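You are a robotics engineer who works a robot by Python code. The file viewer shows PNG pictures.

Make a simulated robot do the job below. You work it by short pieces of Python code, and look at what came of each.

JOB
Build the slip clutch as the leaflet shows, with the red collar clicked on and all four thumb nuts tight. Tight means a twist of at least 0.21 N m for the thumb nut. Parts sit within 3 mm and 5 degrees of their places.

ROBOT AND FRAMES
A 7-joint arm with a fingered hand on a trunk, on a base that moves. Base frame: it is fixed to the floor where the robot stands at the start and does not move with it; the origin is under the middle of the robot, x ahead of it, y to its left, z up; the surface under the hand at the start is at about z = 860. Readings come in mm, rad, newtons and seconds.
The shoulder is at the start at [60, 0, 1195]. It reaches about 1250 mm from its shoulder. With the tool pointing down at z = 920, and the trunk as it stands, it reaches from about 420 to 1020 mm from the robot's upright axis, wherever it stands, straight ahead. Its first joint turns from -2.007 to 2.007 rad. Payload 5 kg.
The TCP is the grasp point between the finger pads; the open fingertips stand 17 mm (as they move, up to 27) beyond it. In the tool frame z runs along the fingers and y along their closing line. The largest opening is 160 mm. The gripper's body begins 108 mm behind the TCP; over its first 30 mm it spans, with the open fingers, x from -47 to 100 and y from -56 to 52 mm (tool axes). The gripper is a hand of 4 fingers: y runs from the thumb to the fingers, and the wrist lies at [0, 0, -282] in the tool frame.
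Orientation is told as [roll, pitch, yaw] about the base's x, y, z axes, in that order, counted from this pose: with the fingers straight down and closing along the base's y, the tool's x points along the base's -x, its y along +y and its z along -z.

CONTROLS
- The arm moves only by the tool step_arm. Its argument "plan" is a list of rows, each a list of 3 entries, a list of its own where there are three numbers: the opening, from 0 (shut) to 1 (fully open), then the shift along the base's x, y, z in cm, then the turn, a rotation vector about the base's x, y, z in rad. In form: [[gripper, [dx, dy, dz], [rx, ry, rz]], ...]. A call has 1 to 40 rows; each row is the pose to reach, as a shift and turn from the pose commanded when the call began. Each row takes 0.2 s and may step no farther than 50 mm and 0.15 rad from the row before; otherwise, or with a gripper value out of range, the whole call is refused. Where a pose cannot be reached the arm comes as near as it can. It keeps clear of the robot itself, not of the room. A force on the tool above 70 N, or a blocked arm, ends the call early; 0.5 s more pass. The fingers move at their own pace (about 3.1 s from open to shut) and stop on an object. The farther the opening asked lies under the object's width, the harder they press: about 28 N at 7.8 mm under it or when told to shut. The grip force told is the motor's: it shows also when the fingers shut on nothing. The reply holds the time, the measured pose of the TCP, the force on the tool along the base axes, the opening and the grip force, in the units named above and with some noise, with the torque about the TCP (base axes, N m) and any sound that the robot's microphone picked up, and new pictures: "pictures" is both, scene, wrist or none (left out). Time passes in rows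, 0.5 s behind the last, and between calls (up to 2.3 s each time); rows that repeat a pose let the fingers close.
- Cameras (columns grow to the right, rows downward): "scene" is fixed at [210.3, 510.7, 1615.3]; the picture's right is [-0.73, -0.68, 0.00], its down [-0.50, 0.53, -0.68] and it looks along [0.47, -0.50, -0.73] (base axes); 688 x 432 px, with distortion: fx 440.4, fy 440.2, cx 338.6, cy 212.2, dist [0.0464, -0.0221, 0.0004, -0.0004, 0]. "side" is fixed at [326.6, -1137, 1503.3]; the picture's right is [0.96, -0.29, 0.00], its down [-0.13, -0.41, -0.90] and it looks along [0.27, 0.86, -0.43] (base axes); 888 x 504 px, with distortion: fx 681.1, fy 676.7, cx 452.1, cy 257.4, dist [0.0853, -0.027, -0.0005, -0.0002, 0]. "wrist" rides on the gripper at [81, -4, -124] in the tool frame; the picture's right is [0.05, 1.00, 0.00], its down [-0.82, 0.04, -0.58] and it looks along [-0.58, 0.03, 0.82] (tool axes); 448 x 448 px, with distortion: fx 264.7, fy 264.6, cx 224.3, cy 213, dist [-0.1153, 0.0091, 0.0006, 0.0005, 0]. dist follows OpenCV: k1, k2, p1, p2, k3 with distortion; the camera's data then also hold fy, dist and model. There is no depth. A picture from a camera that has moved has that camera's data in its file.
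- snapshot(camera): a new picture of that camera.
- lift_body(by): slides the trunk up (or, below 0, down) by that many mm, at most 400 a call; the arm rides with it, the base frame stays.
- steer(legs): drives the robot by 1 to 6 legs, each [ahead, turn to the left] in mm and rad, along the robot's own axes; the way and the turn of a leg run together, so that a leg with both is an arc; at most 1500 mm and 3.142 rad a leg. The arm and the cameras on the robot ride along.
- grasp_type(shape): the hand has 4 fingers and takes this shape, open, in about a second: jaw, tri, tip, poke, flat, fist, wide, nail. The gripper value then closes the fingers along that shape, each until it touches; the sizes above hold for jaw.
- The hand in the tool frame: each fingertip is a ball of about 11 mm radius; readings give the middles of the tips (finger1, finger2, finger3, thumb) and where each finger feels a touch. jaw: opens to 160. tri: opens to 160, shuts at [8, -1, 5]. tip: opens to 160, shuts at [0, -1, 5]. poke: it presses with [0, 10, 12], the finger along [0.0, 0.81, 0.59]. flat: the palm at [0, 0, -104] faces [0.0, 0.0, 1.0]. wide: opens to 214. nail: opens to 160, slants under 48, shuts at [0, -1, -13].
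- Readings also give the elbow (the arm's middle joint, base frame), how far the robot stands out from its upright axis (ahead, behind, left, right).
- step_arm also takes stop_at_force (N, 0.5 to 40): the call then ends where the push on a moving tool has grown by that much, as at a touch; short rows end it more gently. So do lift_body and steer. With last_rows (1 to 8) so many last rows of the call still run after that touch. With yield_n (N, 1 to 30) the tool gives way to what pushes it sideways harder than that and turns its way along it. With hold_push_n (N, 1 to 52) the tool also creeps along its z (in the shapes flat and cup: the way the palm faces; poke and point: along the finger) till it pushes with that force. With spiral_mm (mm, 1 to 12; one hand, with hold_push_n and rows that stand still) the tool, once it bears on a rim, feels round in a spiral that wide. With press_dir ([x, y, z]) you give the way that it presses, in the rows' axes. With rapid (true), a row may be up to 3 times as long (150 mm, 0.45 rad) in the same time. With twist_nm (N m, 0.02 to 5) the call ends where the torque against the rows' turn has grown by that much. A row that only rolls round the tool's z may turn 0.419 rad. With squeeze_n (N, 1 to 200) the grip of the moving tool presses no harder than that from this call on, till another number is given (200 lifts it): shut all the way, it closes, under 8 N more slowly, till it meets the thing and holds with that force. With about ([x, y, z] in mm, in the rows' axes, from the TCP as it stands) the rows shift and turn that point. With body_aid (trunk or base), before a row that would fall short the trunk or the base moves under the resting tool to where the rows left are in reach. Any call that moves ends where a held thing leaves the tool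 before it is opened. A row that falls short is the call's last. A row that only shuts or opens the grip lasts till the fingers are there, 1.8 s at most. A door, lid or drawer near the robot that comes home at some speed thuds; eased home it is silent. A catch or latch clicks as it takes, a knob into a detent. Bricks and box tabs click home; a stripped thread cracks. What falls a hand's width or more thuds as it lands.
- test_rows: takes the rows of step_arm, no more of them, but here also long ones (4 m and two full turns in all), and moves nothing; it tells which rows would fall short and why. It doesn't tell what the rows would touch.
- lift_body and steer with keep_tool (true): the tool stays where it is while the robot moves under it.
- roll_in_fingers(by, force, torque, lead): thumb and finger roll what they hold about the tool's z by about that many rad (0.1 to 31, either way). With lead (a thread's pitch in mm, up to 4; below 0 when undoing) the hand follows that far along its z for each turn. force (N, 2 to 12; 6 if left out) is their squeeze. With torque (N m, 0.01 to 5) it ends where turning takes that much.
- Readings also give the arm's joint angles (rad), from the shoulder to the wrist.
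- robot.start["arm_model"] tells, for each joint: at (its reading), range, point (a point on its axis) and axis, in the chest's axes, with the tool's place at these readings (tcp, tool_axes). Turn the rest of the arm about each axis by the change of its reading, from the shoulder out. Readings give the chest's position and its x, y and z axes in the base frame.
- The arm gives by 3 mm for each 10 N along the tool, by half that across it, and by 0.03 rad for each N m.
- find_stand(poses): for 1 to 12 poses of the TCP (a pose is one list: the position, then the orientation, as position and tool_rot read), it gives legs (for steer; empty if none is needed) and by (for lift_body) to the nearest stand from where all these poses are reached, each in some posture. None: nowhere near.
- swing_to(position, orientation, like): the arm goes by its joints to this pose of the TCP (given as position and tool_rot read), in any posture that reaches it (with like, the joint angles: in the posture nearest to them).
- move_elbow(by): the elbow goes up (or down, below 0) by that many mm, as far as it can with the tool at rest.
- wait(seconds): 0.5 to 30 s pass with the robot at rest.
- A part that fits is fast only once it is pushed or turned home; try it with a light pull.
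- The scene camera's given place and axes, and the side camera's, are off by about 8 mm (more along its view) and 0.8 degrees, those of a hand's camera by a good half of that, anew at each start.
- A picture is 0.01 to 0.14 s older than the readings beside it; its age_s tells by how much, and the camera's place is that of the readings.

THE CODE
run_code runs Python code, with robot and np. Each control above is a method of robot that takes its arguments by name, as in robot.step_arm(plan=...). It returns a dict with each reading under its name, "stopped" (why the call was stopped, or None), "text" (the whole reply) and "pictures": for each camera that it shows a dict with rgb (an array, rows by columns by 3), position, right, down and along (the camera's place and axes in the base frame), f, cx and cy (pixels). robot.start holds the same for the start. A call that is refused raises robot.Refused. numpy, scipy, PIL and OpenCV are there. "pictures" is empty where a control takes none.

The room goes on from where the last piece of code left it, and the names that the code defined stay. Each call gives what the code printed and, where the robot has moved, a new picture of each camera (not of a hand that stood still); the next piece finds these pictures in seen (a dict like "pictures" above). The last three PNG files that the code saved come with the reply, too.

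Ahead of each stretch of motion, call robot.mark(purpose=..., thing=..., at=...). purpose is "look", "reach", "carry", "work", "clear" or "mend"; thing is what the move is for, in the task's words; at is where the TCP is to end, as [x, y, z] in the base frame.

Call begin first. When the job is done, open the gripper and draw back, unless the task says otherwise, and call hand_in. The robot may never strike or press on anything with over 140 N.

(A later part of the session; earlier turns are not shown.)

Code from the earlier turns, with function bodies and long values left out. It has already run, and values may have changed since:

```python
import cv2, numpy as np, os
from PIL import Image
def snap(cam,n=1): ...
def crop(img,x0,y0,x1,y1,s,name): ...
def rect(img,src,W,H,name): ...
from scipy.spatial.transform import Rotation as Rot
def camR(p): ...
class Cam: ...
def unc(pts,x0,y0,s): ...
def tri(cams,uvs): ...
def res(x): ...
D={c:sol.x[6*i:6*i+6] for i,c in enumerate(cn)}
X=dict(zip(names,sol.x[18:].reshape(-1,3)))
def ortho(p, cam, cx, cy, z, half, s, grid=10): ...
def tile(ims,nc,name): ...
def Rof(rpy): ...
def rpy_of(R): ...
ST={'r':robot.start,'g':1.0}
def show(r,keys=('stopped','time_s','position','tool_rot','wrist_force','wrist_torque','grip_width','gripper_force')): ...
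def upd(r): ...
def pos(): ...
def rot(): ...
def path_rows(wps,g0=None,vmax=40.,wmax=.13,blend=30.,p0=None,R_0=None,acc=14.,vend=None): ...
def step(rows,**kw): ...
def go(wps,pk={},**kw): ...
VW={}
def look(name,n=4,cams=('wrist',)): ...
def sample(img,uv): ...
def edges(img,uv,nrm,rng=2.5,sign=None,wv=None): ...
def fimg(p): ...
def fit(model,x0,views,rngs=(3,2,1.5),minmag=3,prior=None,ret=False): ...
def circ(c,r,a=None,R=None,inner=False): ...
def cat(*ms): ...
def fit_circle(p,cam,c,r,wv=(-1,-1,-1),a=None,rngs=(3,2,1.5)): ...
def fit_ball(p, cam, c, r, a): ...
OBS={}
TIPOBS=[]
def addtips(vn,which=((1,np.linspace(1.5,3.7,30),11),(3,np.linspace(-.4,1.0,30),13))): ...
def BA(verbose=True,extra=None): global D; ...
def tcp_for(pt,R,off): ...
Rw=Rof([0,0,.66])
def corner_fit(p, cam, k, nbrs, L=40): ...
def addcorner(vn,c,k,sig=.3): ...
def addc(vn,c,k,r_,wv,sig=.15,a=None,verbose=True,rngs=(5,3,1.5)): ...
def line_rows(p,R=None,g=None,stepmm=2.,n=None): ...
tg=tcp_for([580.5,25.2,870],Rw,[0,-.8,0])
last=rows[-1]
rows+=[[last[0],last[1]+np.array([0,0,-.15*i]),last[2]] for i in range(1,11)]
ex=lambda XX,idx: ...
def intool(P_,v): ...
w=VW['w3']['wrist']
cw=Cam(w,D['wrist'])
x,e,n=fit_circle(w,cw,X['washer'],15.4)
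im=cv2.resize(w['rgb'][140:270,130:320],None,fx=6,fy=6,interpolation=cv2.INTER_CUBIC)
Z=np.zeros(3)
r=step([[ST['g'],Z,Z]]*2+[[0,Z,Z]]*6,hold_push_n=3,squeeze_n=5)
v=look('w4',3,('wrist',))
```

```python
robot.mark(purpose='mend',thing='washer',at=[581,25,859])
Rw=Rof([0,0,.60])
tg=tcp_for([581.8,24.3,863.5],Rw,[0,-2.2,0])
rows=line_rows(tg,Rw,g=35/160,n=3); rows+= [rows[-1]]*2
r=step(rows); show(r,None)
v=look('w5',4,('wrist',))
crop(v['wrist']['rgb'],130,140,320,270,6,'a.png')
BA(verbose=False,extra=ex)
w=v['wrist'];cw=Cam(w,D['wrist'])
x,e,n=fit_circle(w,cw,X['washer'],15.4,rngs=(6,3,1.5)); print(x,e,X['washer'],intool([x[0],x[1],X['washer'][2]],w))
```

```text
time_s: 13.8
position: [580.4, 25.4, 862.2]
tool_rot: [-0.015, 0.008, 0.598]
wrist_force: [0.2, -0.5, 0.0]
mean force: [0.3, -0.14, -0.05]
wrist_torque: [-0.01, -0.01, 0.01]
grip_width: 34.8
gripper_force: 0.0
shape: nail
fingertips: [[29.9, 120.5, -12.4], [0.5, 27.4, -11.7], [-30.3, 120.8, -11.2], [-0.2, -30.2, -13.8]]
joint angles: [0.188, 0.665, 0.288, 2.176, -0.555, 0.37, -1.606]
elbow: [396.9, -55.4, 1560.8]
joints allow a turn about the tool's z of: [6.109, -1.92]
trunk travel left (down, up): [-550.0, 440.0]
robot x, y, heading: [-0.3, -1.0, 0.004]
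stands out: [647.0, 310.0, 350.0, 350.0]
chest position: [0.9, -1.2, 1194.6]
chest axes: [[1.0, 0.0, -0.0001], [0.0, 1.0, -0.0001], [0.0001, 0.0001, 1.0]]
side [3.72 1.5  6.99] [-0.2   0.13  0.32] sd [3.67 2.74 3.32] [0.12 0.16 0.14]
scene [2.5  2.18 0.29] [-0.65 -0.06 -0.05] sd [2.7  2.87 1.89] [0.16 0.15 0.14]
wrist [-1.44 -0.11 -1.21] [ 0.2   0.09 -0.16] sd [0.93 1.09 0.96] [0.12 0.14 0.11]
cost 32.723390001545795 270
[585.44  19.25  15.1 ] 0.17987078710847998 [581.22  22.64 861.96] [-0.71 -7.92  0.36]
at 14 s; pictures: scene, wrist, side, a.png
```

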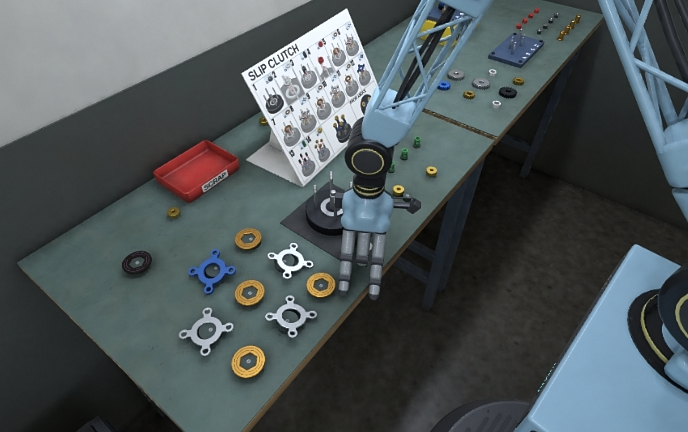

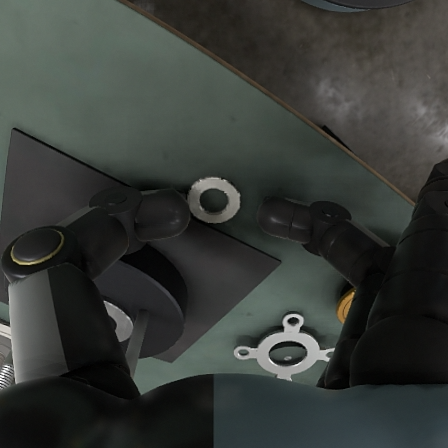

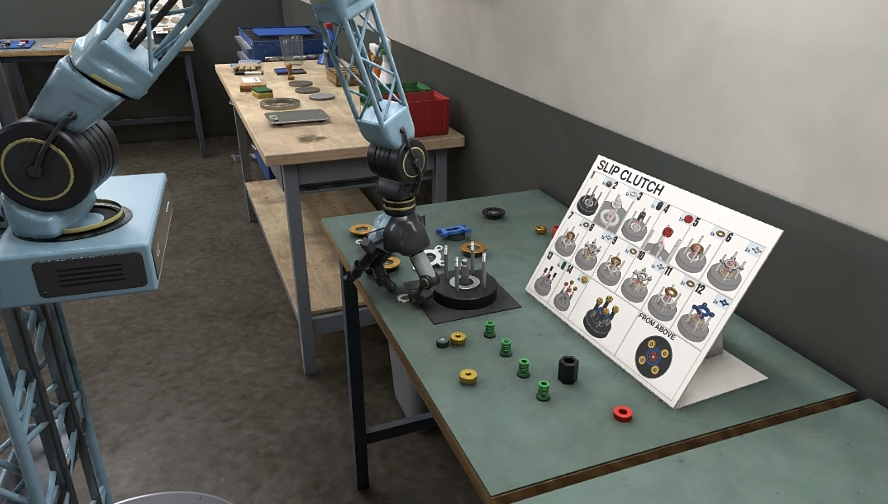

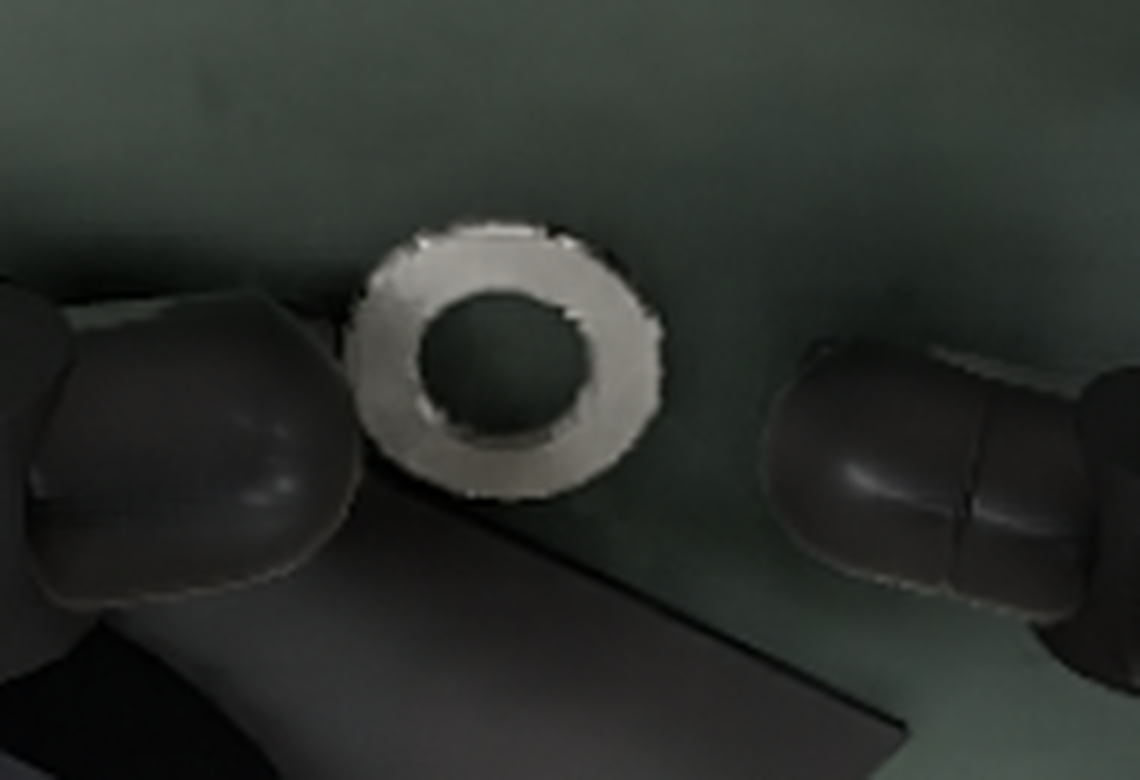

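```python
Rw=Rof([0.004,0,.60])
tg=tcp_for([585.4,19.3,862],Rw,[0,-2.6,0])
rows=line_rows(tg,Rw,g=35/160,n=2); last=rows[-1]
rows+=[[last[0],last[1]+np.array([0,0,-.1*i]),last[2]] for i in range(1,5)]; rows+=[rows[-1]]*2
r=step(rows); show(r,None)
v=look('w6',4,('wrist',))
crop(v['wrist']['rgb'],130,140,320,270,6,'a.png')
w=v['wrist'];cw=Cam(w,D['wrist'])
x,e,n=fit_circle(w,cw,[585.4,19.3,862],15.4,rngs=(6,3,1.5)); print(x,e,intool([x[0],x[1],862],w))
```

```text
time_s: 15.4
position: [584.7, 21.8, 860.0]
tool_rot: [-0.003, -0.003, 0.597]
wrist_force: [-0.1, -0.4, 4.6]
mean force: [0.03, -0.91, 4.41]
wrist_torque: [-0.1, -0.07, -0.03]
grip_width: 35.9
gripper_force: 0.0
shape: nail
fingertips: [[30.0, 122.0, -11.1], [0.5, 27.4, -11.7], [-30.1, 121.7, -11.3], [-0.2, -30.2, -13.8]]
touch: [-, -, -, [-1.7, -30.8, -1.4]]
joint angles: [0.218, 0.675, 0.302, 2.169, -0.552, 0.365, -1.627]
elbow: [398.0, -65.1, 1561.3]
joints allow a turn about the tool's z of: [6.283, -1.92]
trunk travel left (down, up): [-550.0, 440.0]
robot x, y, heading: [-0.3, -1.0, 0.004]
stands out: [650.0, 310.0, 350.0, 350.0]
chest position: [0.7, -1.3, 1194.7]
chest axes: [[1.0, -0.0001, 0.0001], [0.0001, 1.0, 0.0], [-0.0001, 0.0, 1.0]]
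[585.73  18.18  15.4 ] 0.18575665376329875 [ 1.18 -3.58 -1.99]
at 15 s; pictures: scene, wrist, side, a.png
```

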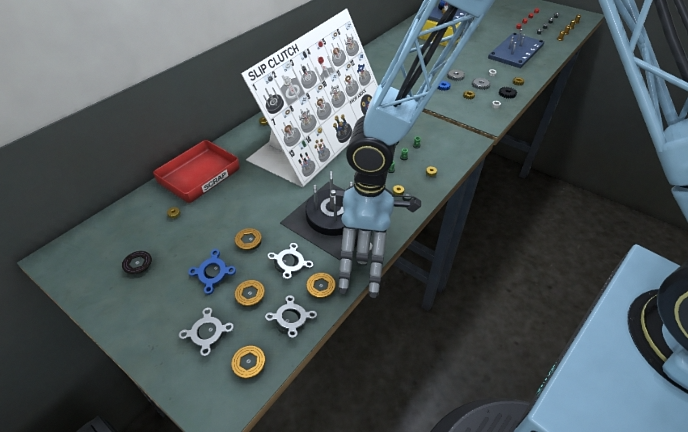

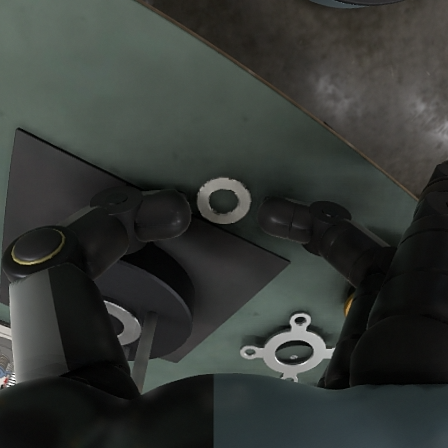

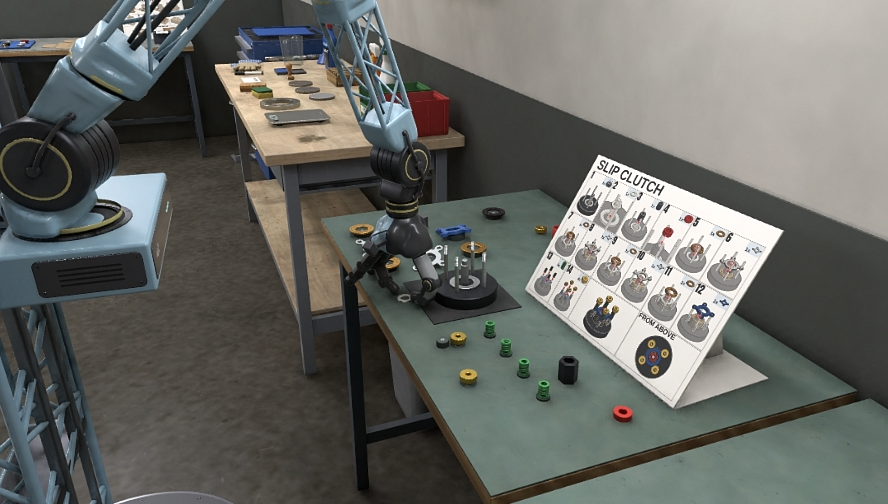

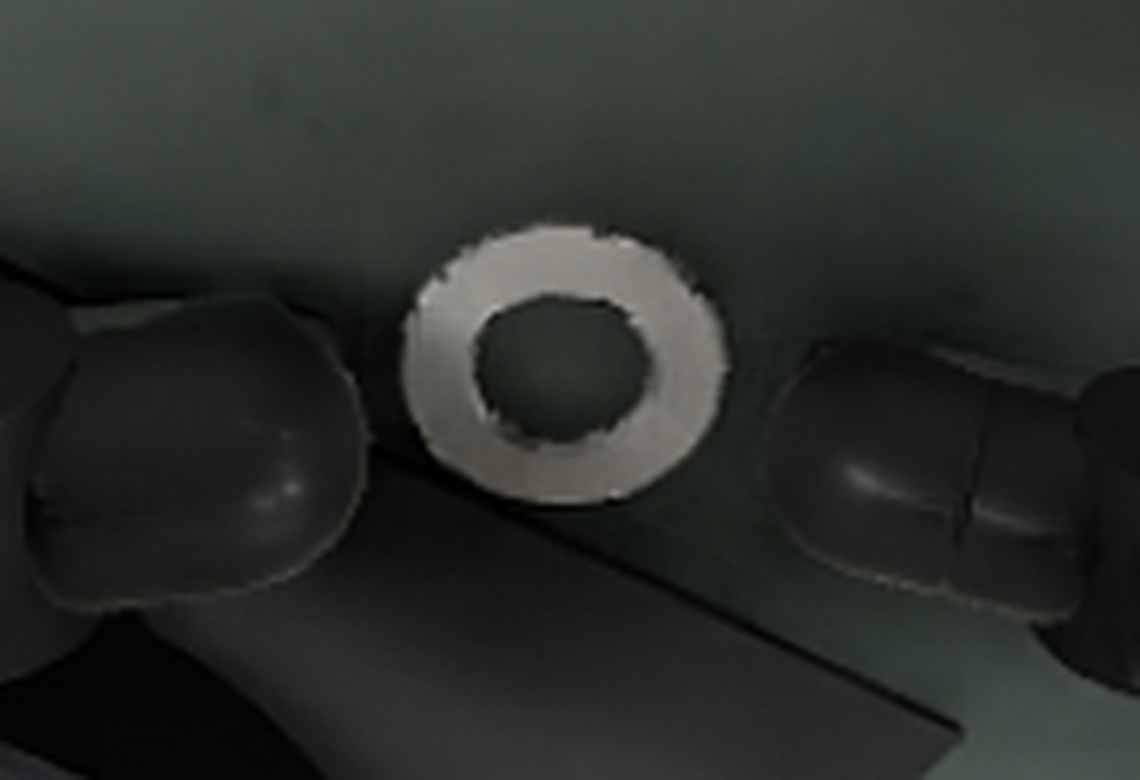

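```python
rows=[[31/160,[0,0,-.04],Z],[28/160,[0,0,-.08],Z],[27/160,[0,0,-.11],Z],[27/160,[0,0,-.11],Z]]
r=step(rows,squeeze_n=4); show(r); print(r['fingertips'],r.get('touch'))
t=r.get('touch')
v=look('w7',2,('wrist',)); a=cv2.resize(v['wrist']['rgb'][150:260,140:310],None,fx=5,fy=5,interpolation=cv2.INTER_CUBIC)
r=step([[0,Z,Z]]*5,squeeze_n=4); show(r,None)
v=look('w8',2,('wrist',)); b=cv2.resize(v['wrist']['rgb'][150:260,140:310],None,fx=5,fy=5,interpolation=cv2.INTER_CUBIC)
tile([a,b],1,'a.png')
```

```text
{'stopped': None, 'time_s': 17.5, 'position': [584.3, 21.6, 859.6], 'tool_rot': [0.0, -0.005, 0.596], 'wrist_force': [0.9, -2.1, 7.8], 'wrist_torque': [-0.09, -0.11, -0.05], 'grip_width': 27.2, 'gripper_force': 0.1}
[[30.4, 124.1, -15.2], [0.1, 23.9, -11.8], [-30.4, 125.4, -15.1], [-0.2, -25.6, -14.1]] [None, None, None, [-6.9, -21.9, -2.7]]
time_s: 19.1
position: [585.0, 22.5, 860.5]
tool_rot: [0.007, -0.007, 0.598]
wrist_force: [-0.3, -0.9, 6.6]
mean force: [0.92, -2.04, 6.61]
wrist_torque: [0.14, -0.01, -0.05]
grip_width: 22.9
gripper_force: 4.3
shape: nail
fingertips: [[29.9, 105.5, -1.7], [0.0, 20.2, -12.3], [-30.5, 116.6, -7.6], [0.3, -24.9, -15.4]]
touch: [-, [3.0, 14.0, -2.3], [-29.0, 117.6, 0.6], [-4.4, -19.2, -2.6]]
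joint angles: [0.232, 0.679, 0.314, 2.168, -0.545, 0.367, -1.639]
elbow: [398.5, -65.5, 1556.3]
joints allow a turn about the tool's z of: [6.283, -1.92]
trunk travel left (down, up): [-550.0, 440.0]
robot x, y, heading: [-0.3, -1.0, 0.004]
stands out: [650.0, 310.0, 350.0, 350.0]
chest position: [0.6, -1.3, 1194.7]
chest axes: [[1.0, 0.0001, 0.0002], [-0.0001, 1.0, 0.0], [-0.0002, 0.0, 1.0]]
at 19 s; pictures: scene, wrist, side, a.png
```

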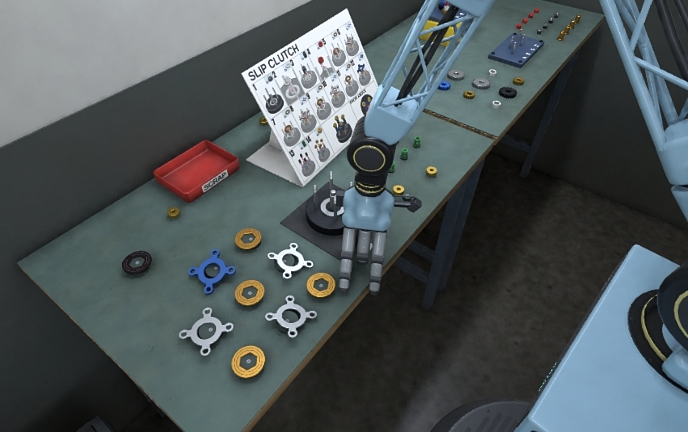

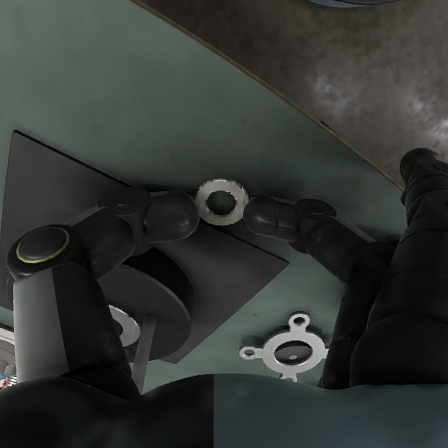

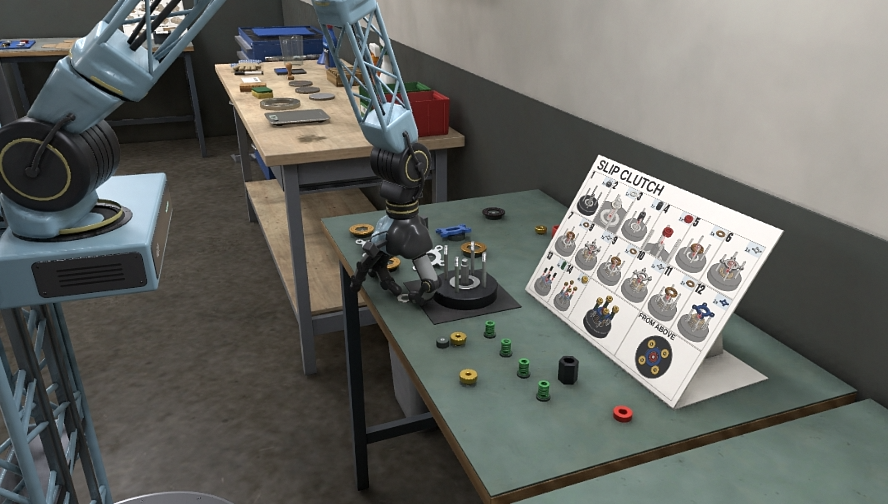

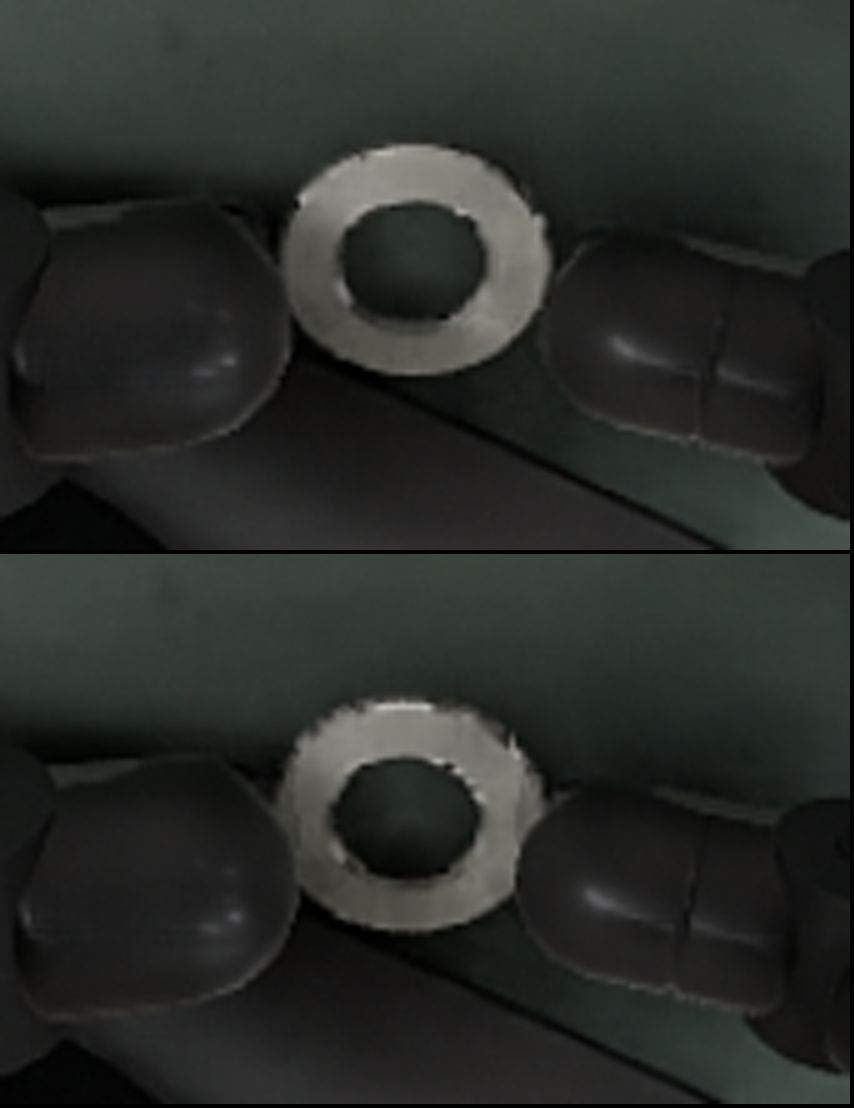

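```python
robot.mark(purpose='carry',thing='washer',at=[701,0,892])
rows=[[0,[0,0,z],Z] for z in (.3,.8,1.6,2.4,3.2,4.0)]
r=step(rows); show(r,None)
v=look('w9',4,('wrist','side','scene'))
crop(v['wrist']['rgb'],130,140,320,270,6,'a.png')
crop(v['side']['rgb'],340,220,470,320,8,'b.png')
```

```text
time_s: 20.2
position: [584.1, 22.1, 865.0]
tool_rot: [0.007, -0.005, 0.598]
wrist_force: [-0.5, 0.9, 0.8]
wrist_torque: [0.13, 0.05, 0.0]
grip_width: 14.7
gripper_force: 3.5
shape: nail
fingertips: [[29.8, 106.0, -0.4], [0.8, 15.7, -12.9], [-29.8, 111.3, -3.4], [-0.1, -21.1, -14.3]]
touch: [-, -, [-30.1, 111.1, 5.8], -]
joint angles: [0.239, 0.67, 0.325, 2.168, -0.541, 0.379, -1.642]
elbow: [396.9, -66.7, 1559.7]
joints allow a turn about the tool's z of: [6.283, -1.92]
trunk travel left (down, up): [-550.0, 440.0]
robot x, y, heading: [-0.3, -1.0, 0.004]
stands out: [651.0, 310.0, 350.0, 350.0]
chest position: [0.6, -1.3, 1194.7]
chest axes: [[1.0, 0.0, 0.0003], [0.0, 1.0, 0.0], [-0.0003, 0.0, 1.0]]
stopped in row 4: the held thing left the tool; the commanded pose is now the measured one
at 21 s; pictures: scene, wrist, side, a.png, b.png
```

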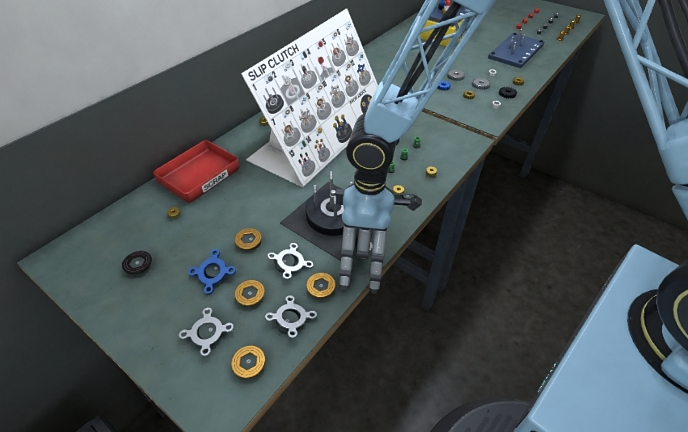

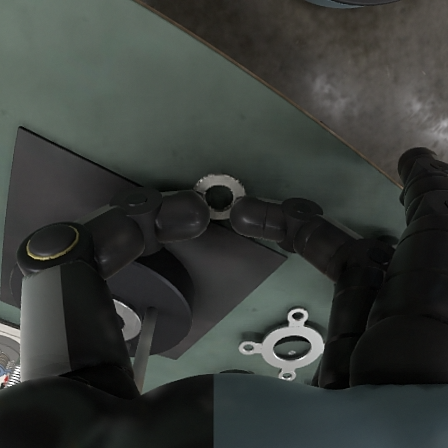

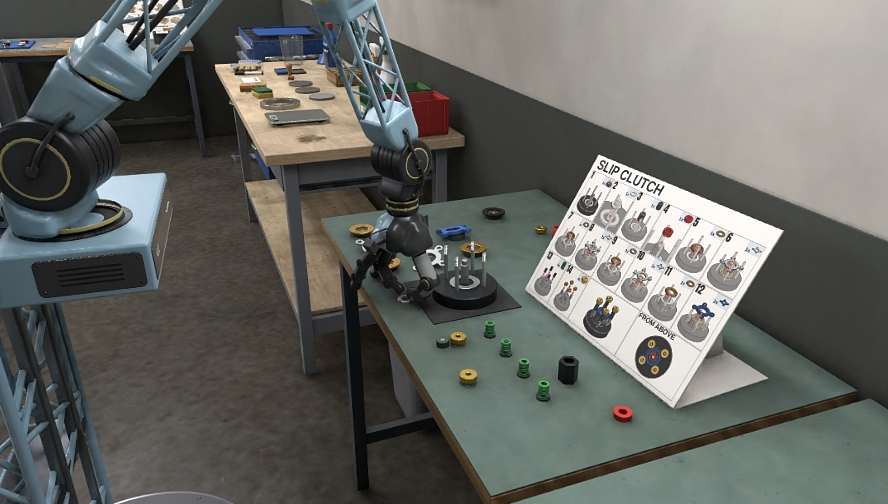

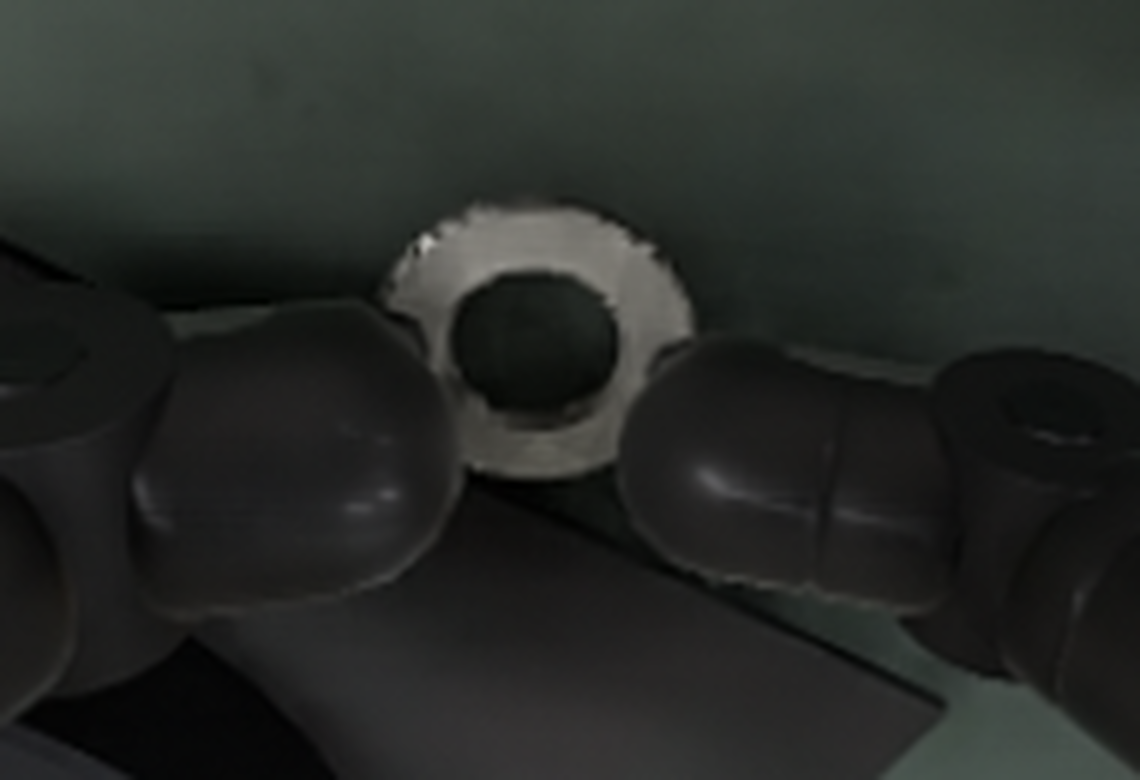

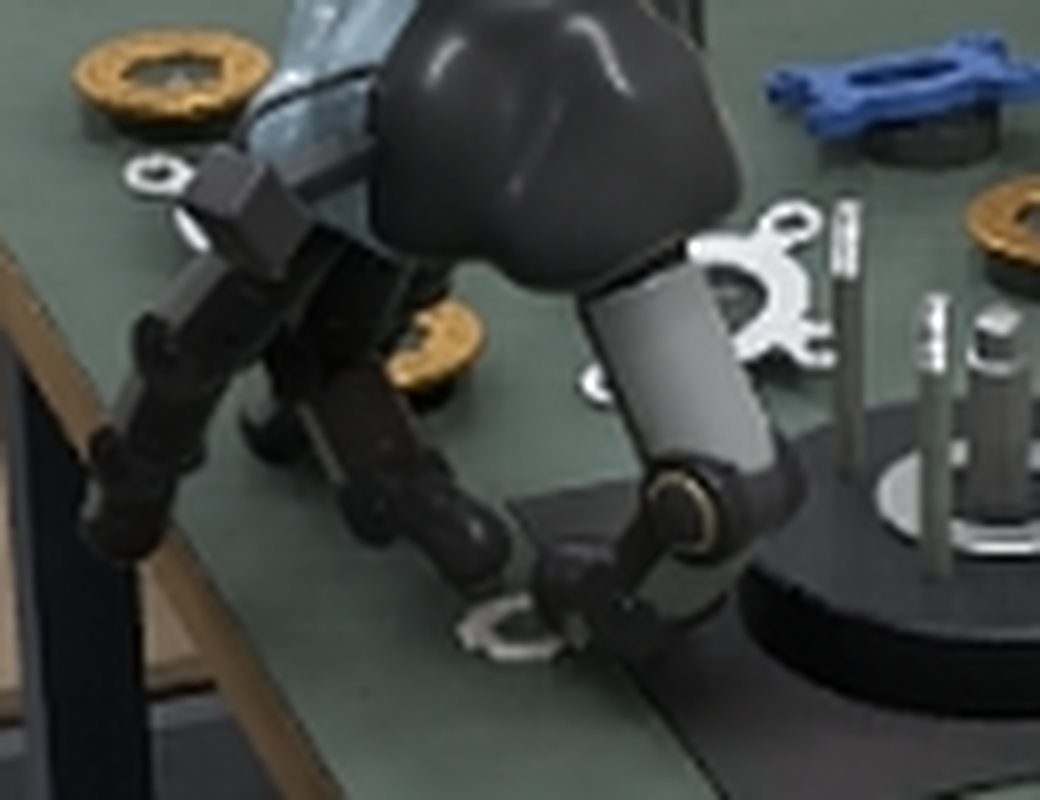

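```python
w=VW['w9']['wrist'];cw=Cam(w,D['wrist'])
f=lambda x,i:(*circ([x[0],x[1],862.2],x[2],inner=True),(-1,-1,-1))
print(fit(f,[585.5,19,8.3],[(fimg(w),cw)],(5,3,1.5)))
w1=VW['w1']['wrist'];c1=Cam(w1,D['wrist'])
print(c1.onz(np.array([[224,62.5],[100,62.],[330,68.]]),860))
print(c1.onz(np.array([[224,65],[100,64.5],[330,70.5]]),860))
crop(w1['rgb'],180,40,280,100,8,'a.png')
r=upd(robot.wait(seconds=0.5)); show(r); print(r['fingertips'],r.get('touch'))
```

```text
(array([585.54,  16.7 ,   8.16]), np.float64(0.13858823284451421), 47)
[[520.26  13.99 860.  ]
 [529.97 -88.87 860.  ]
 [510.62 102.22 860.  ]]
[[522.17  14.25 860.  ]
 [531.96 -89.02 860.  ]
 [512.54 102.83 860.  ]]
{'stopped': None, 'time_s': 21.8, 'position': [584.2, 22.0, 864.7], 'tool_rot': [0.008, -0.005, 0.598], 'wrist_force': [-1.1, 0.9, 2.0], 'wrist_torque': [0.16, 0.05, 0.04], 'grip_width': 2.3, 'gripper_force': 4.2}
[[29.8, 106.0, -0.4], [0.2, 8.1, -13.6], [-29.8, 111.3, -3.4], [-0.3, -13.7, -15.1]] [None, None, [-29.4, 110.4, 6.2], None]
at 22 s; pictures: scene, wrist, side, a.png
```

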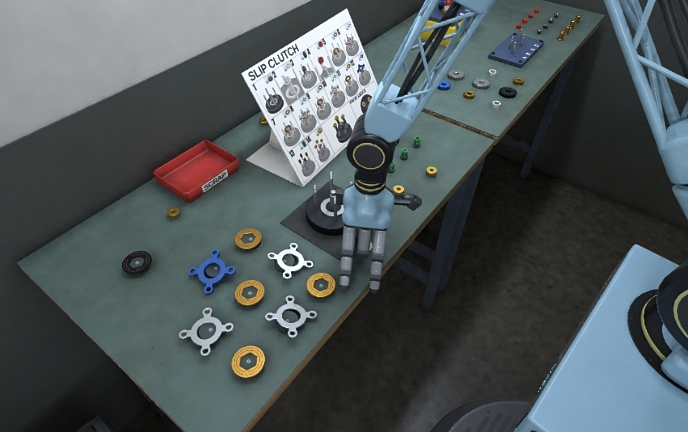

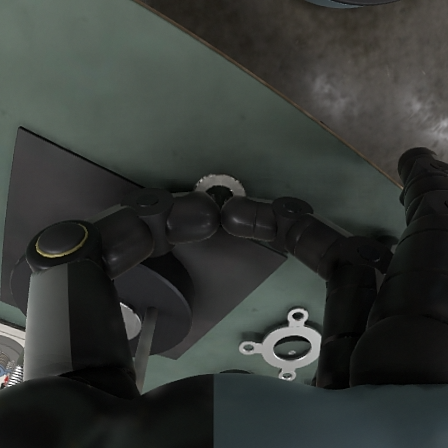

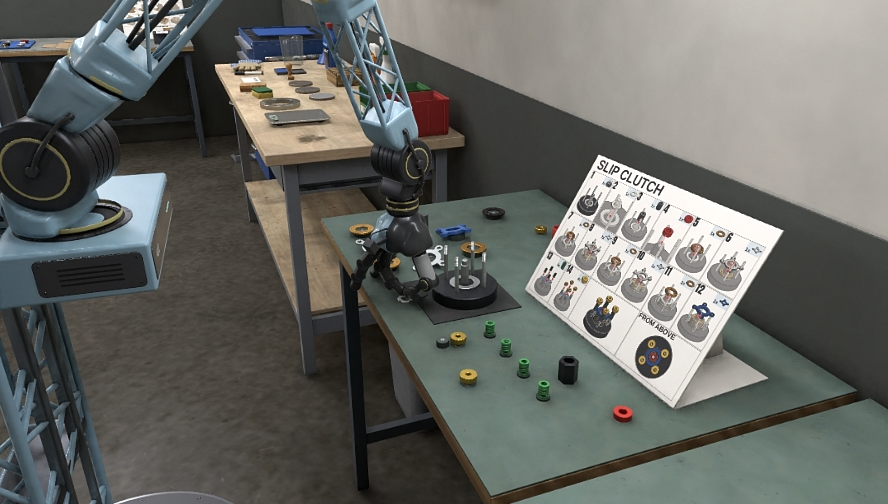

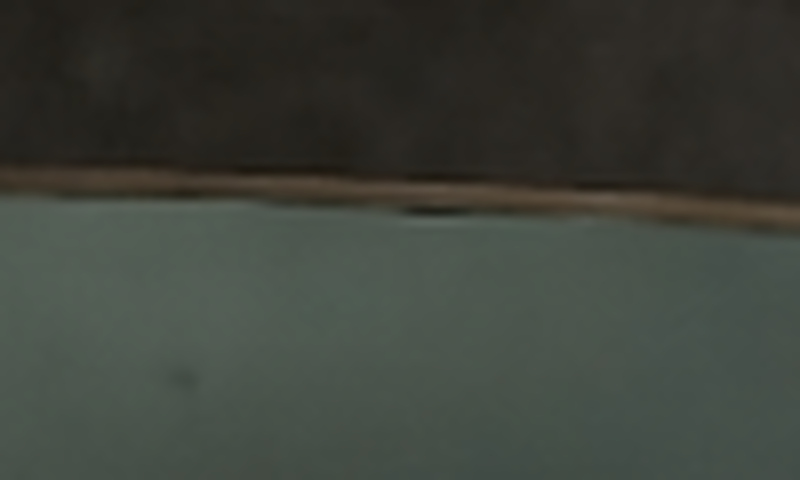

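```python
robot.mark(purpose='mend',thing='washer',at=[563,14,860])
r=step([[6/160,Z,Z]]*3); show(r); print(r['fingertips'],r.get('touch'))
Rw=Rof([0.0,0,.60])
tg=tcp_for([585.5,17.5,863.5],Rw,[0,-3,0])
rows=line_rows(tg,Rw,n=2); last=rows[-1]
rows+=[[last[0],last[1]+np.array([0,0,-.08*i]),last[2]] for i in range(1,9)]
r=step(rows,stop_at_force=2.5); show(r); print(r['fingertips'],r.get('touch'))
v=look('w10',2,('wrist',)); crop(v['wrist']['rgb'],130,140,320,270,6,'a.png')
```

```text
{'stopped': None, 'time_s': 22.9, 'position': [583.4, 21.6, 864.3], 'tool_rot': [0.003, -0.003, 0.599], 'wrist_force': [-0.3, 0.9, 0.1], 'wrist_torque': [-0.02, 0.01, -0.01], 'grip_width': 6.2, 'gripper_force': 0.0}
[[30.2, 124.9, -15.5], [-0.5, 13.8, -12.3], [-29.5, 125.1, -14.9], [-0.6, -15.2, -14.3]] None
{'stopped': "stopped in row 8: the force on the tool changed by as much as was asked; the commanded pose now lies on the row's line, as far along as the tool got", 'time_s': 25.0, 'position': [584.5, 20.5, 861.9], 'tool_rot': [0.003, -0.003, 0.599], 'wrist_force': [-0.2, 0.9, 1.3], 'wrist_torque': [0.0, 0.02, 0.02], 'grip_width': 5.5, 'gripper_force': 0.0}
[[30.2, 124.9, -15.5], [0.3, 12.8, -11.5], [-29.5, 125.1, -14.9], [0.0, -16.1, -14.4]] [None, [0.4, 13.8, -0.9], None, [-0.3, -16.2, -1.0]]
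at 25 s; pictures: scene, wrist, side, a.png
```

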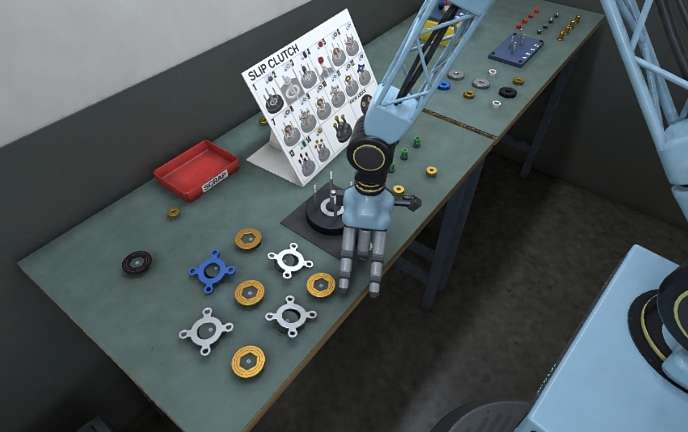

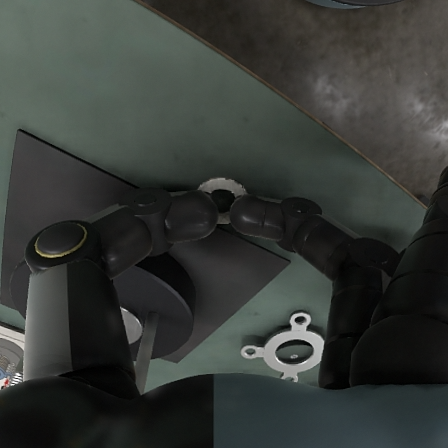

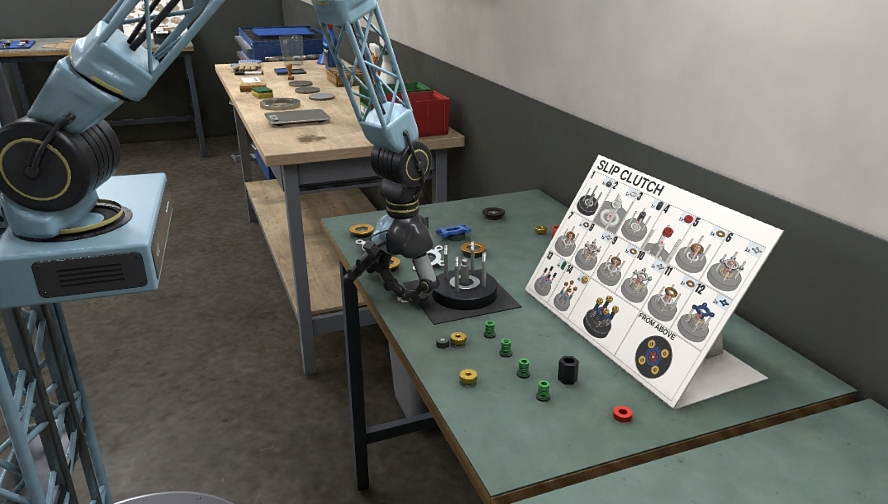

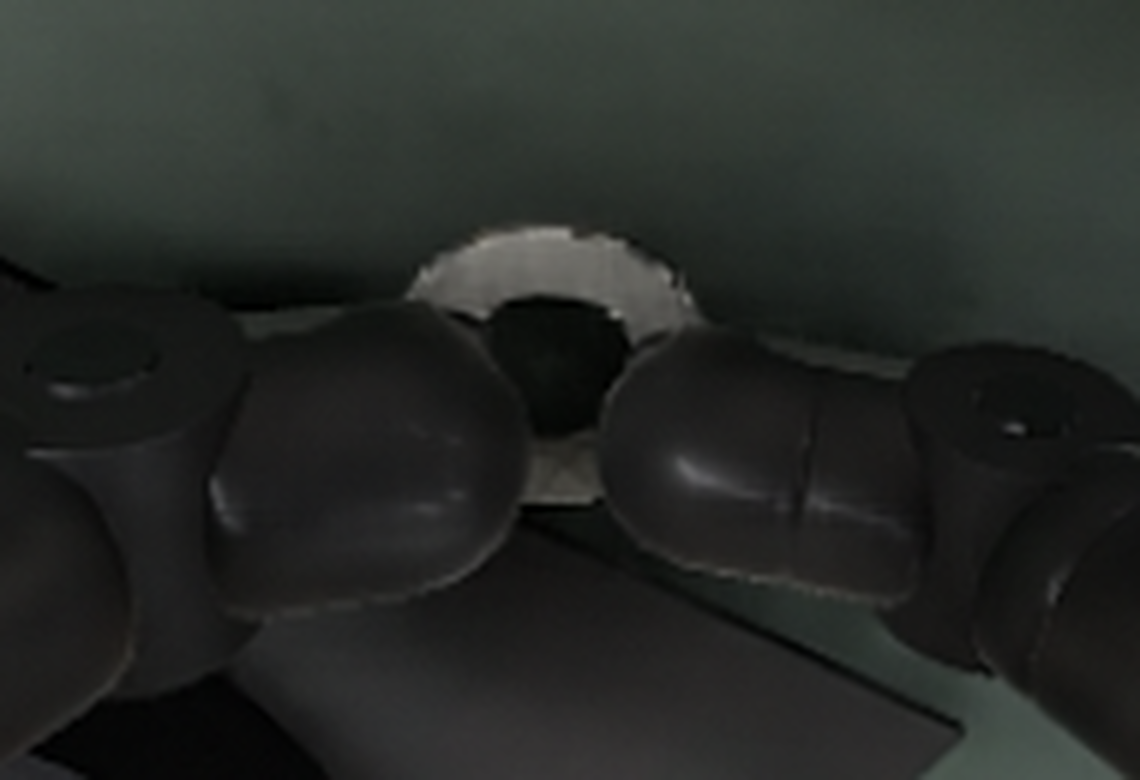

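```python
g=6/160
rows=[[g,np.array([-2.2*t,-.5*t,-.05]),[0,0,.35*t]] for t in (0.04,.15,.32,.5,.68,.85,.96,1)]
e=rows[-1]
rows+=[[g,e[1]+[0,0,.3],e[2]],[20/160,e[1]+[0,0,.5],e[2]],[35/160,e[1]+[0,0,.5],e[2]],[35/160,e[1]+[0,0,.5],e[2]]]
r=step(rows); show(r); print(r['fingertips'],r.get('touch'))
v=look('w11',3,('wrist',)); crop(v['wrist']['rgb'],130,140,320,270,6,'a.png')
w=v['wrist'];cw=Cam(w,D['wrist'])
x,e,n=fit_circle(w,cw,[563.5,12.5,862.5],15.4,rngs=(8,4,1.5)); print(x,e,intool([x[0],x[1],862.5],w))
```

```text
{'stopped': None, 'time_s': 28.3, 'position': [562.9, 16.4, 865.3], 'tool_rot': [0.0, -0.003, 0.953], 'wrist_force': [0.2, -1.4, -0.5], 'wrist_torque': [-0.03, 0.0, 0.02], 'grip_width': 34.0, 'gripper_force': 0.0}
[[30.2, 124.9, -15.5], [-0.1, 27.6, -12.2], [-29.5, 125.1, -14.9], [0.6, -31.0, -13.5]] None
[562.94  15.32  16.73] 0.18606290158294622 [ 0.87 -0.66  2.8 ]
at 28 s; pictures: scene, wrist, side, a.png
```

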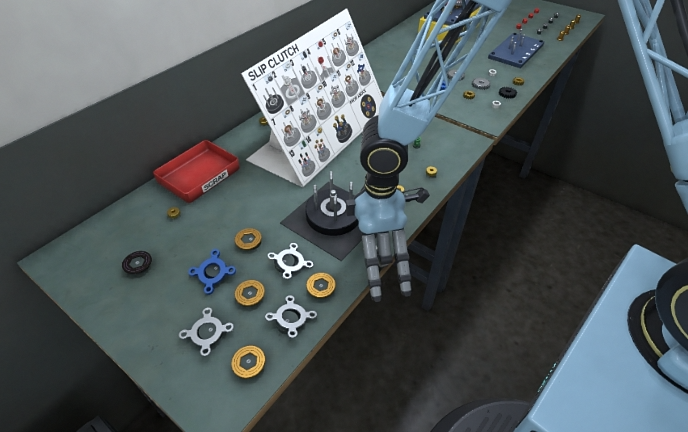

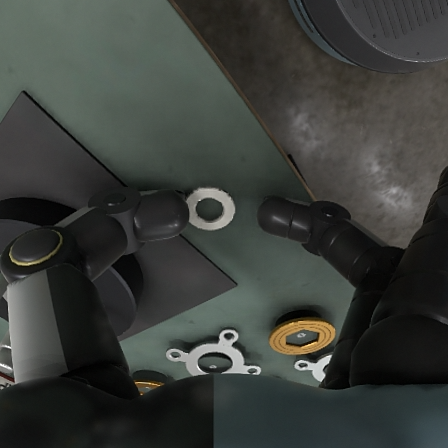

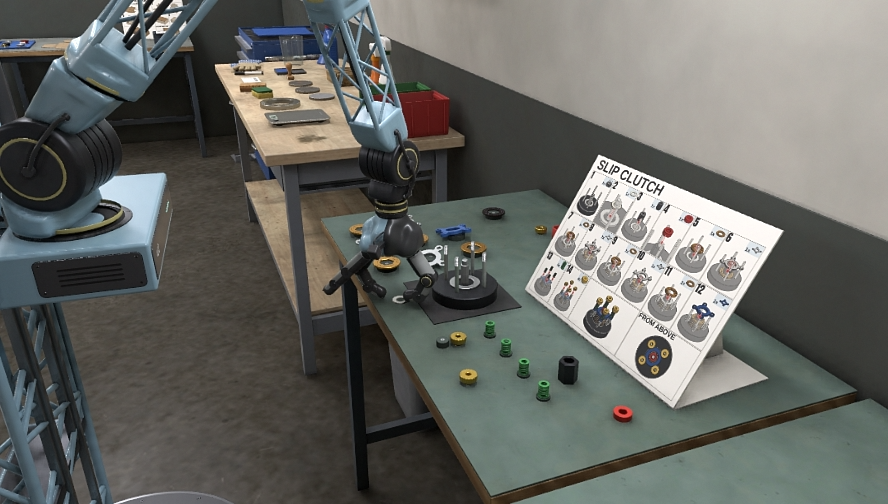

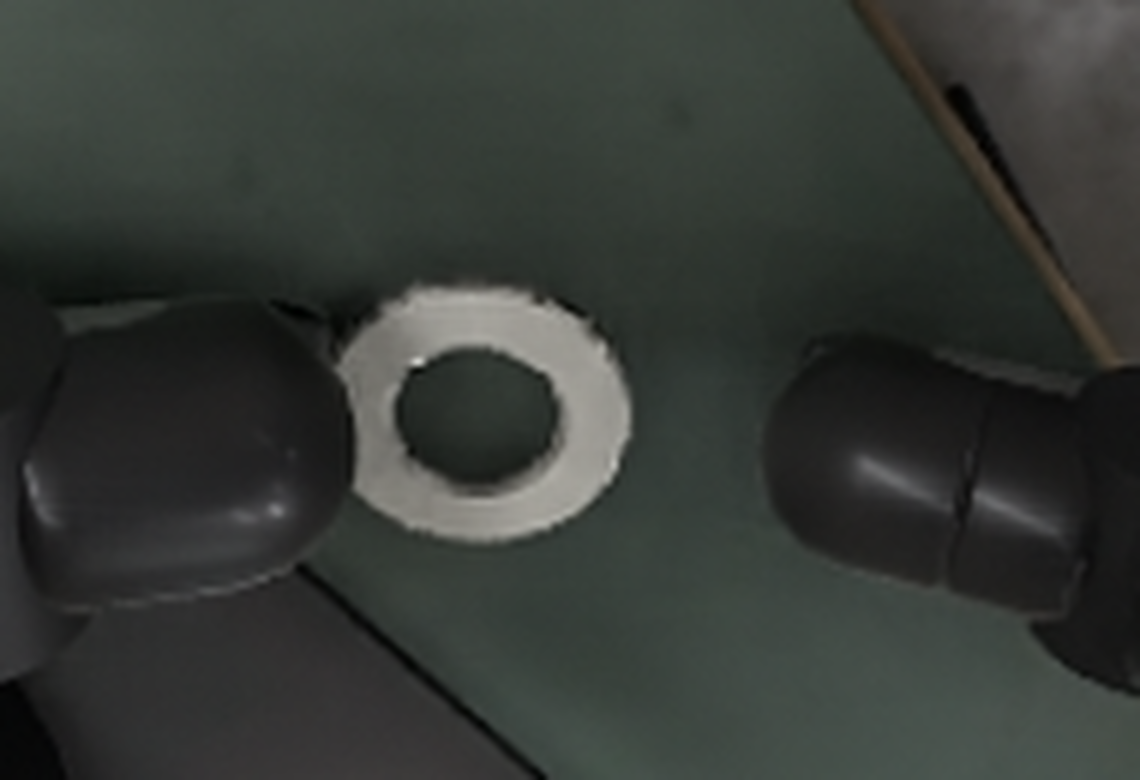

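```python
c0=cw.onz(np.array([209.1,208.2]),862.5)
x,e,n=fit_circle(w,cw,c0,15.4,a=np.linspace(0.3,5.4,40)+0.95-np.pi/2+.3,rngs=(3,2,1.5)); print(c0,x,e,intool([x[0],x[1],862.5],w))
Rw=Rof([0.0,0,.86])
tg=tcp_for([x[0],x[1],863.5],Rw,[0,-2.8,0])
rows=line_rows(tg,Rw,g=33/160,n=3); last=rows[-1]
rows+=[[last[0],last[1]+np.array([0,0,z]),last[2]] for z in (0,-.2,-.4,-.55,-.62,-.62)]
r=step(rows); show(r); print(r['fingertips'],r.get('touch'))
v=look('w12',3,('wrist',)); crop(v['wrist']['rgb'],130,140,320,270,6,'a.png')
w=v['wrist'];cw=Cam(w,D['wrist'])
x,e,n=fit_circle(w,cw,[x[0],x[1],862.5],15.4,rngs=(4,2,1.5)); print(x,e,intool([x[0],x[1],862.5],w))
```

```text
[575.67  14.68 862.5 ] [576.31  15.56  15.05] 0.23311900954656523 [ -7.07 -11.42   2.82]
{'stopped': None, 'time_s': 30.4, 'position': [572.9, 14.9, 859.3], 'tool_rot': [0.0, 0.002, 0.857], 'wrist_force': [0.3, -0.6, 4.0], 'wrist_torque': [-0.07, -0.1, -0.01], 'grip_width': 33.6, 'gripper_force': 0.2}
[[30.2, 124.9, -15.5], [0.0, 27.3, -11.8], [-29.5, 125.1, -14.9], [-0.2, -29.0, -14.1]] [None, None, None, [-3.4, -36.1, -3.7]]
[574.88  13.85  15.21] 0.1516048410810532 [-0.5  -2.18 -3.2 ]
at 30 s; pictures: scene, wrist, side, a.png
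```

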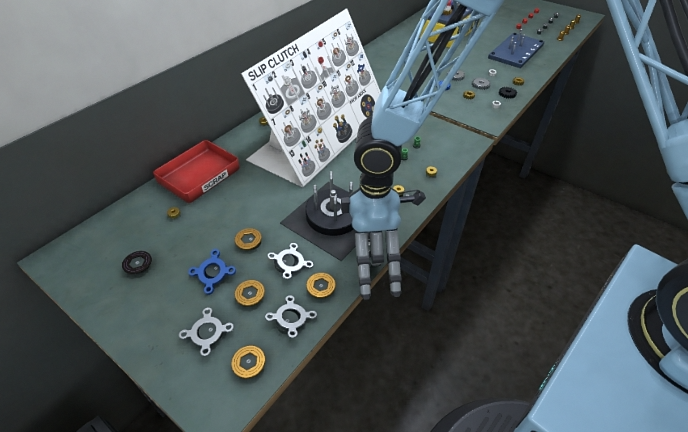

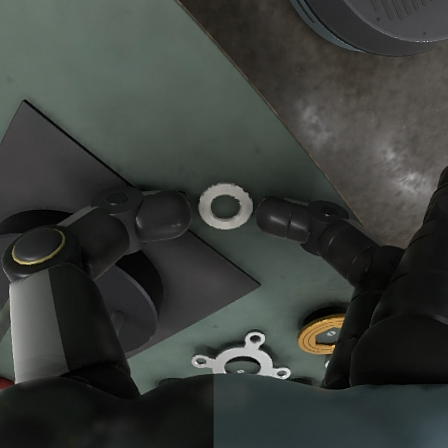

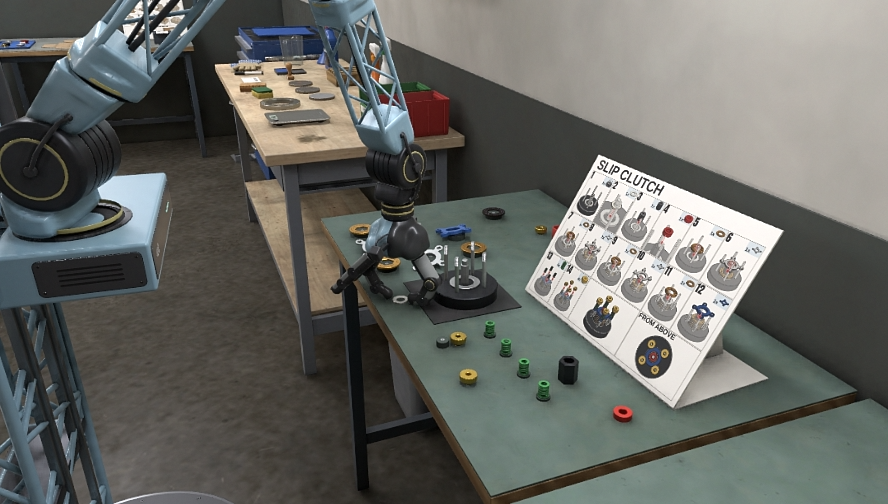

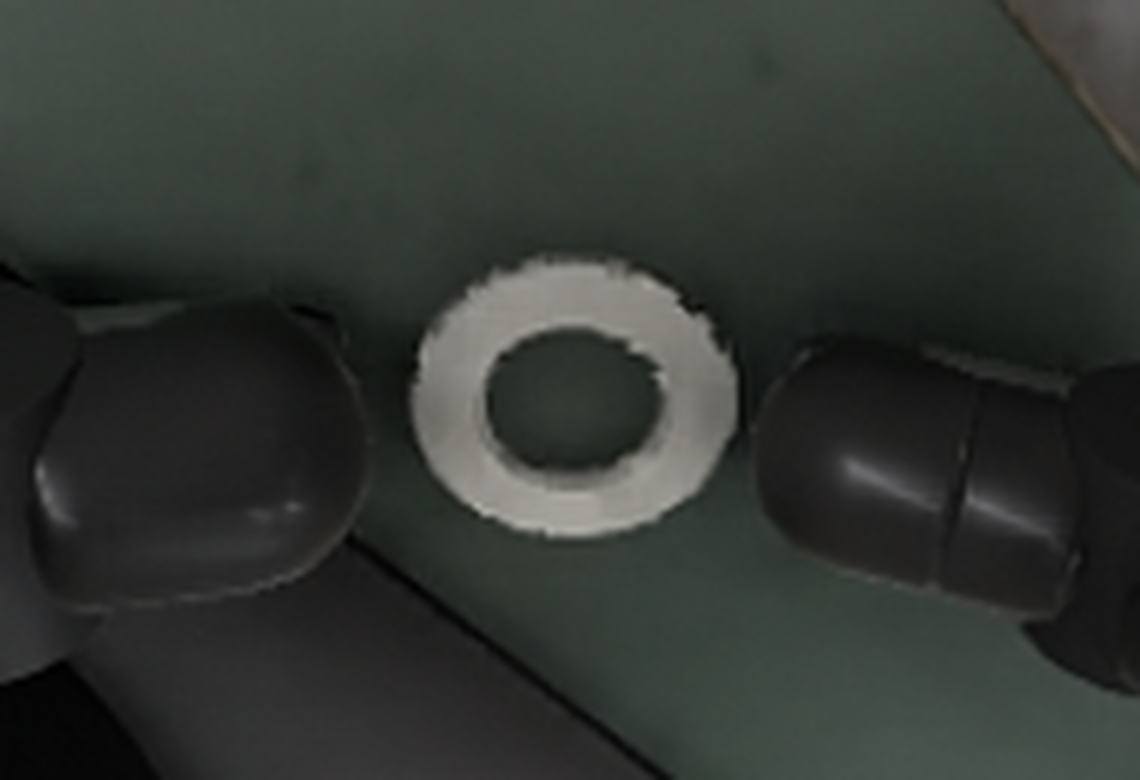

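```python
ty=rot()[:,1]
rows=[[g/160,ty*s/10+np.array([0,0,-z/10]),Z] for g,s,z in ((30,1.5,0),(27,3,.3),(26,4,.6),(26,4,.6))]
r=step(rows); show(r); print(r['fingertips'],r.get('touch'))
v=look('w13',3,('wrist',)); crop(v['wrist']['rgb'],130,140,320,270,6,'a.png')
```

```text
{'stopped': None, 'time_s': 31.9, 'position': [569.6, 19.5, 858.5], 'tool_rot': [0.006, 0.005, 0.86], 'wrist_force': [0.2, 0.2, 5.2], 'wrist_torque': [0.0, -0.02, 0.09], 'grip_width': 24.8, 'gripper_force': 1.3}
[[29.3, 111.7, -5.0], [1.3, 21.8, -11.4], [-30.9, 112.6, -6.7], [-0.5, -24.4, -15.0]] [None, [-1.0, 18.3, -1.7], [-36.2, 106.8, -2.0], [0.1, -23.4, -1.7]]
at 32 s; pictures: scene, wrist, side, a.png
```

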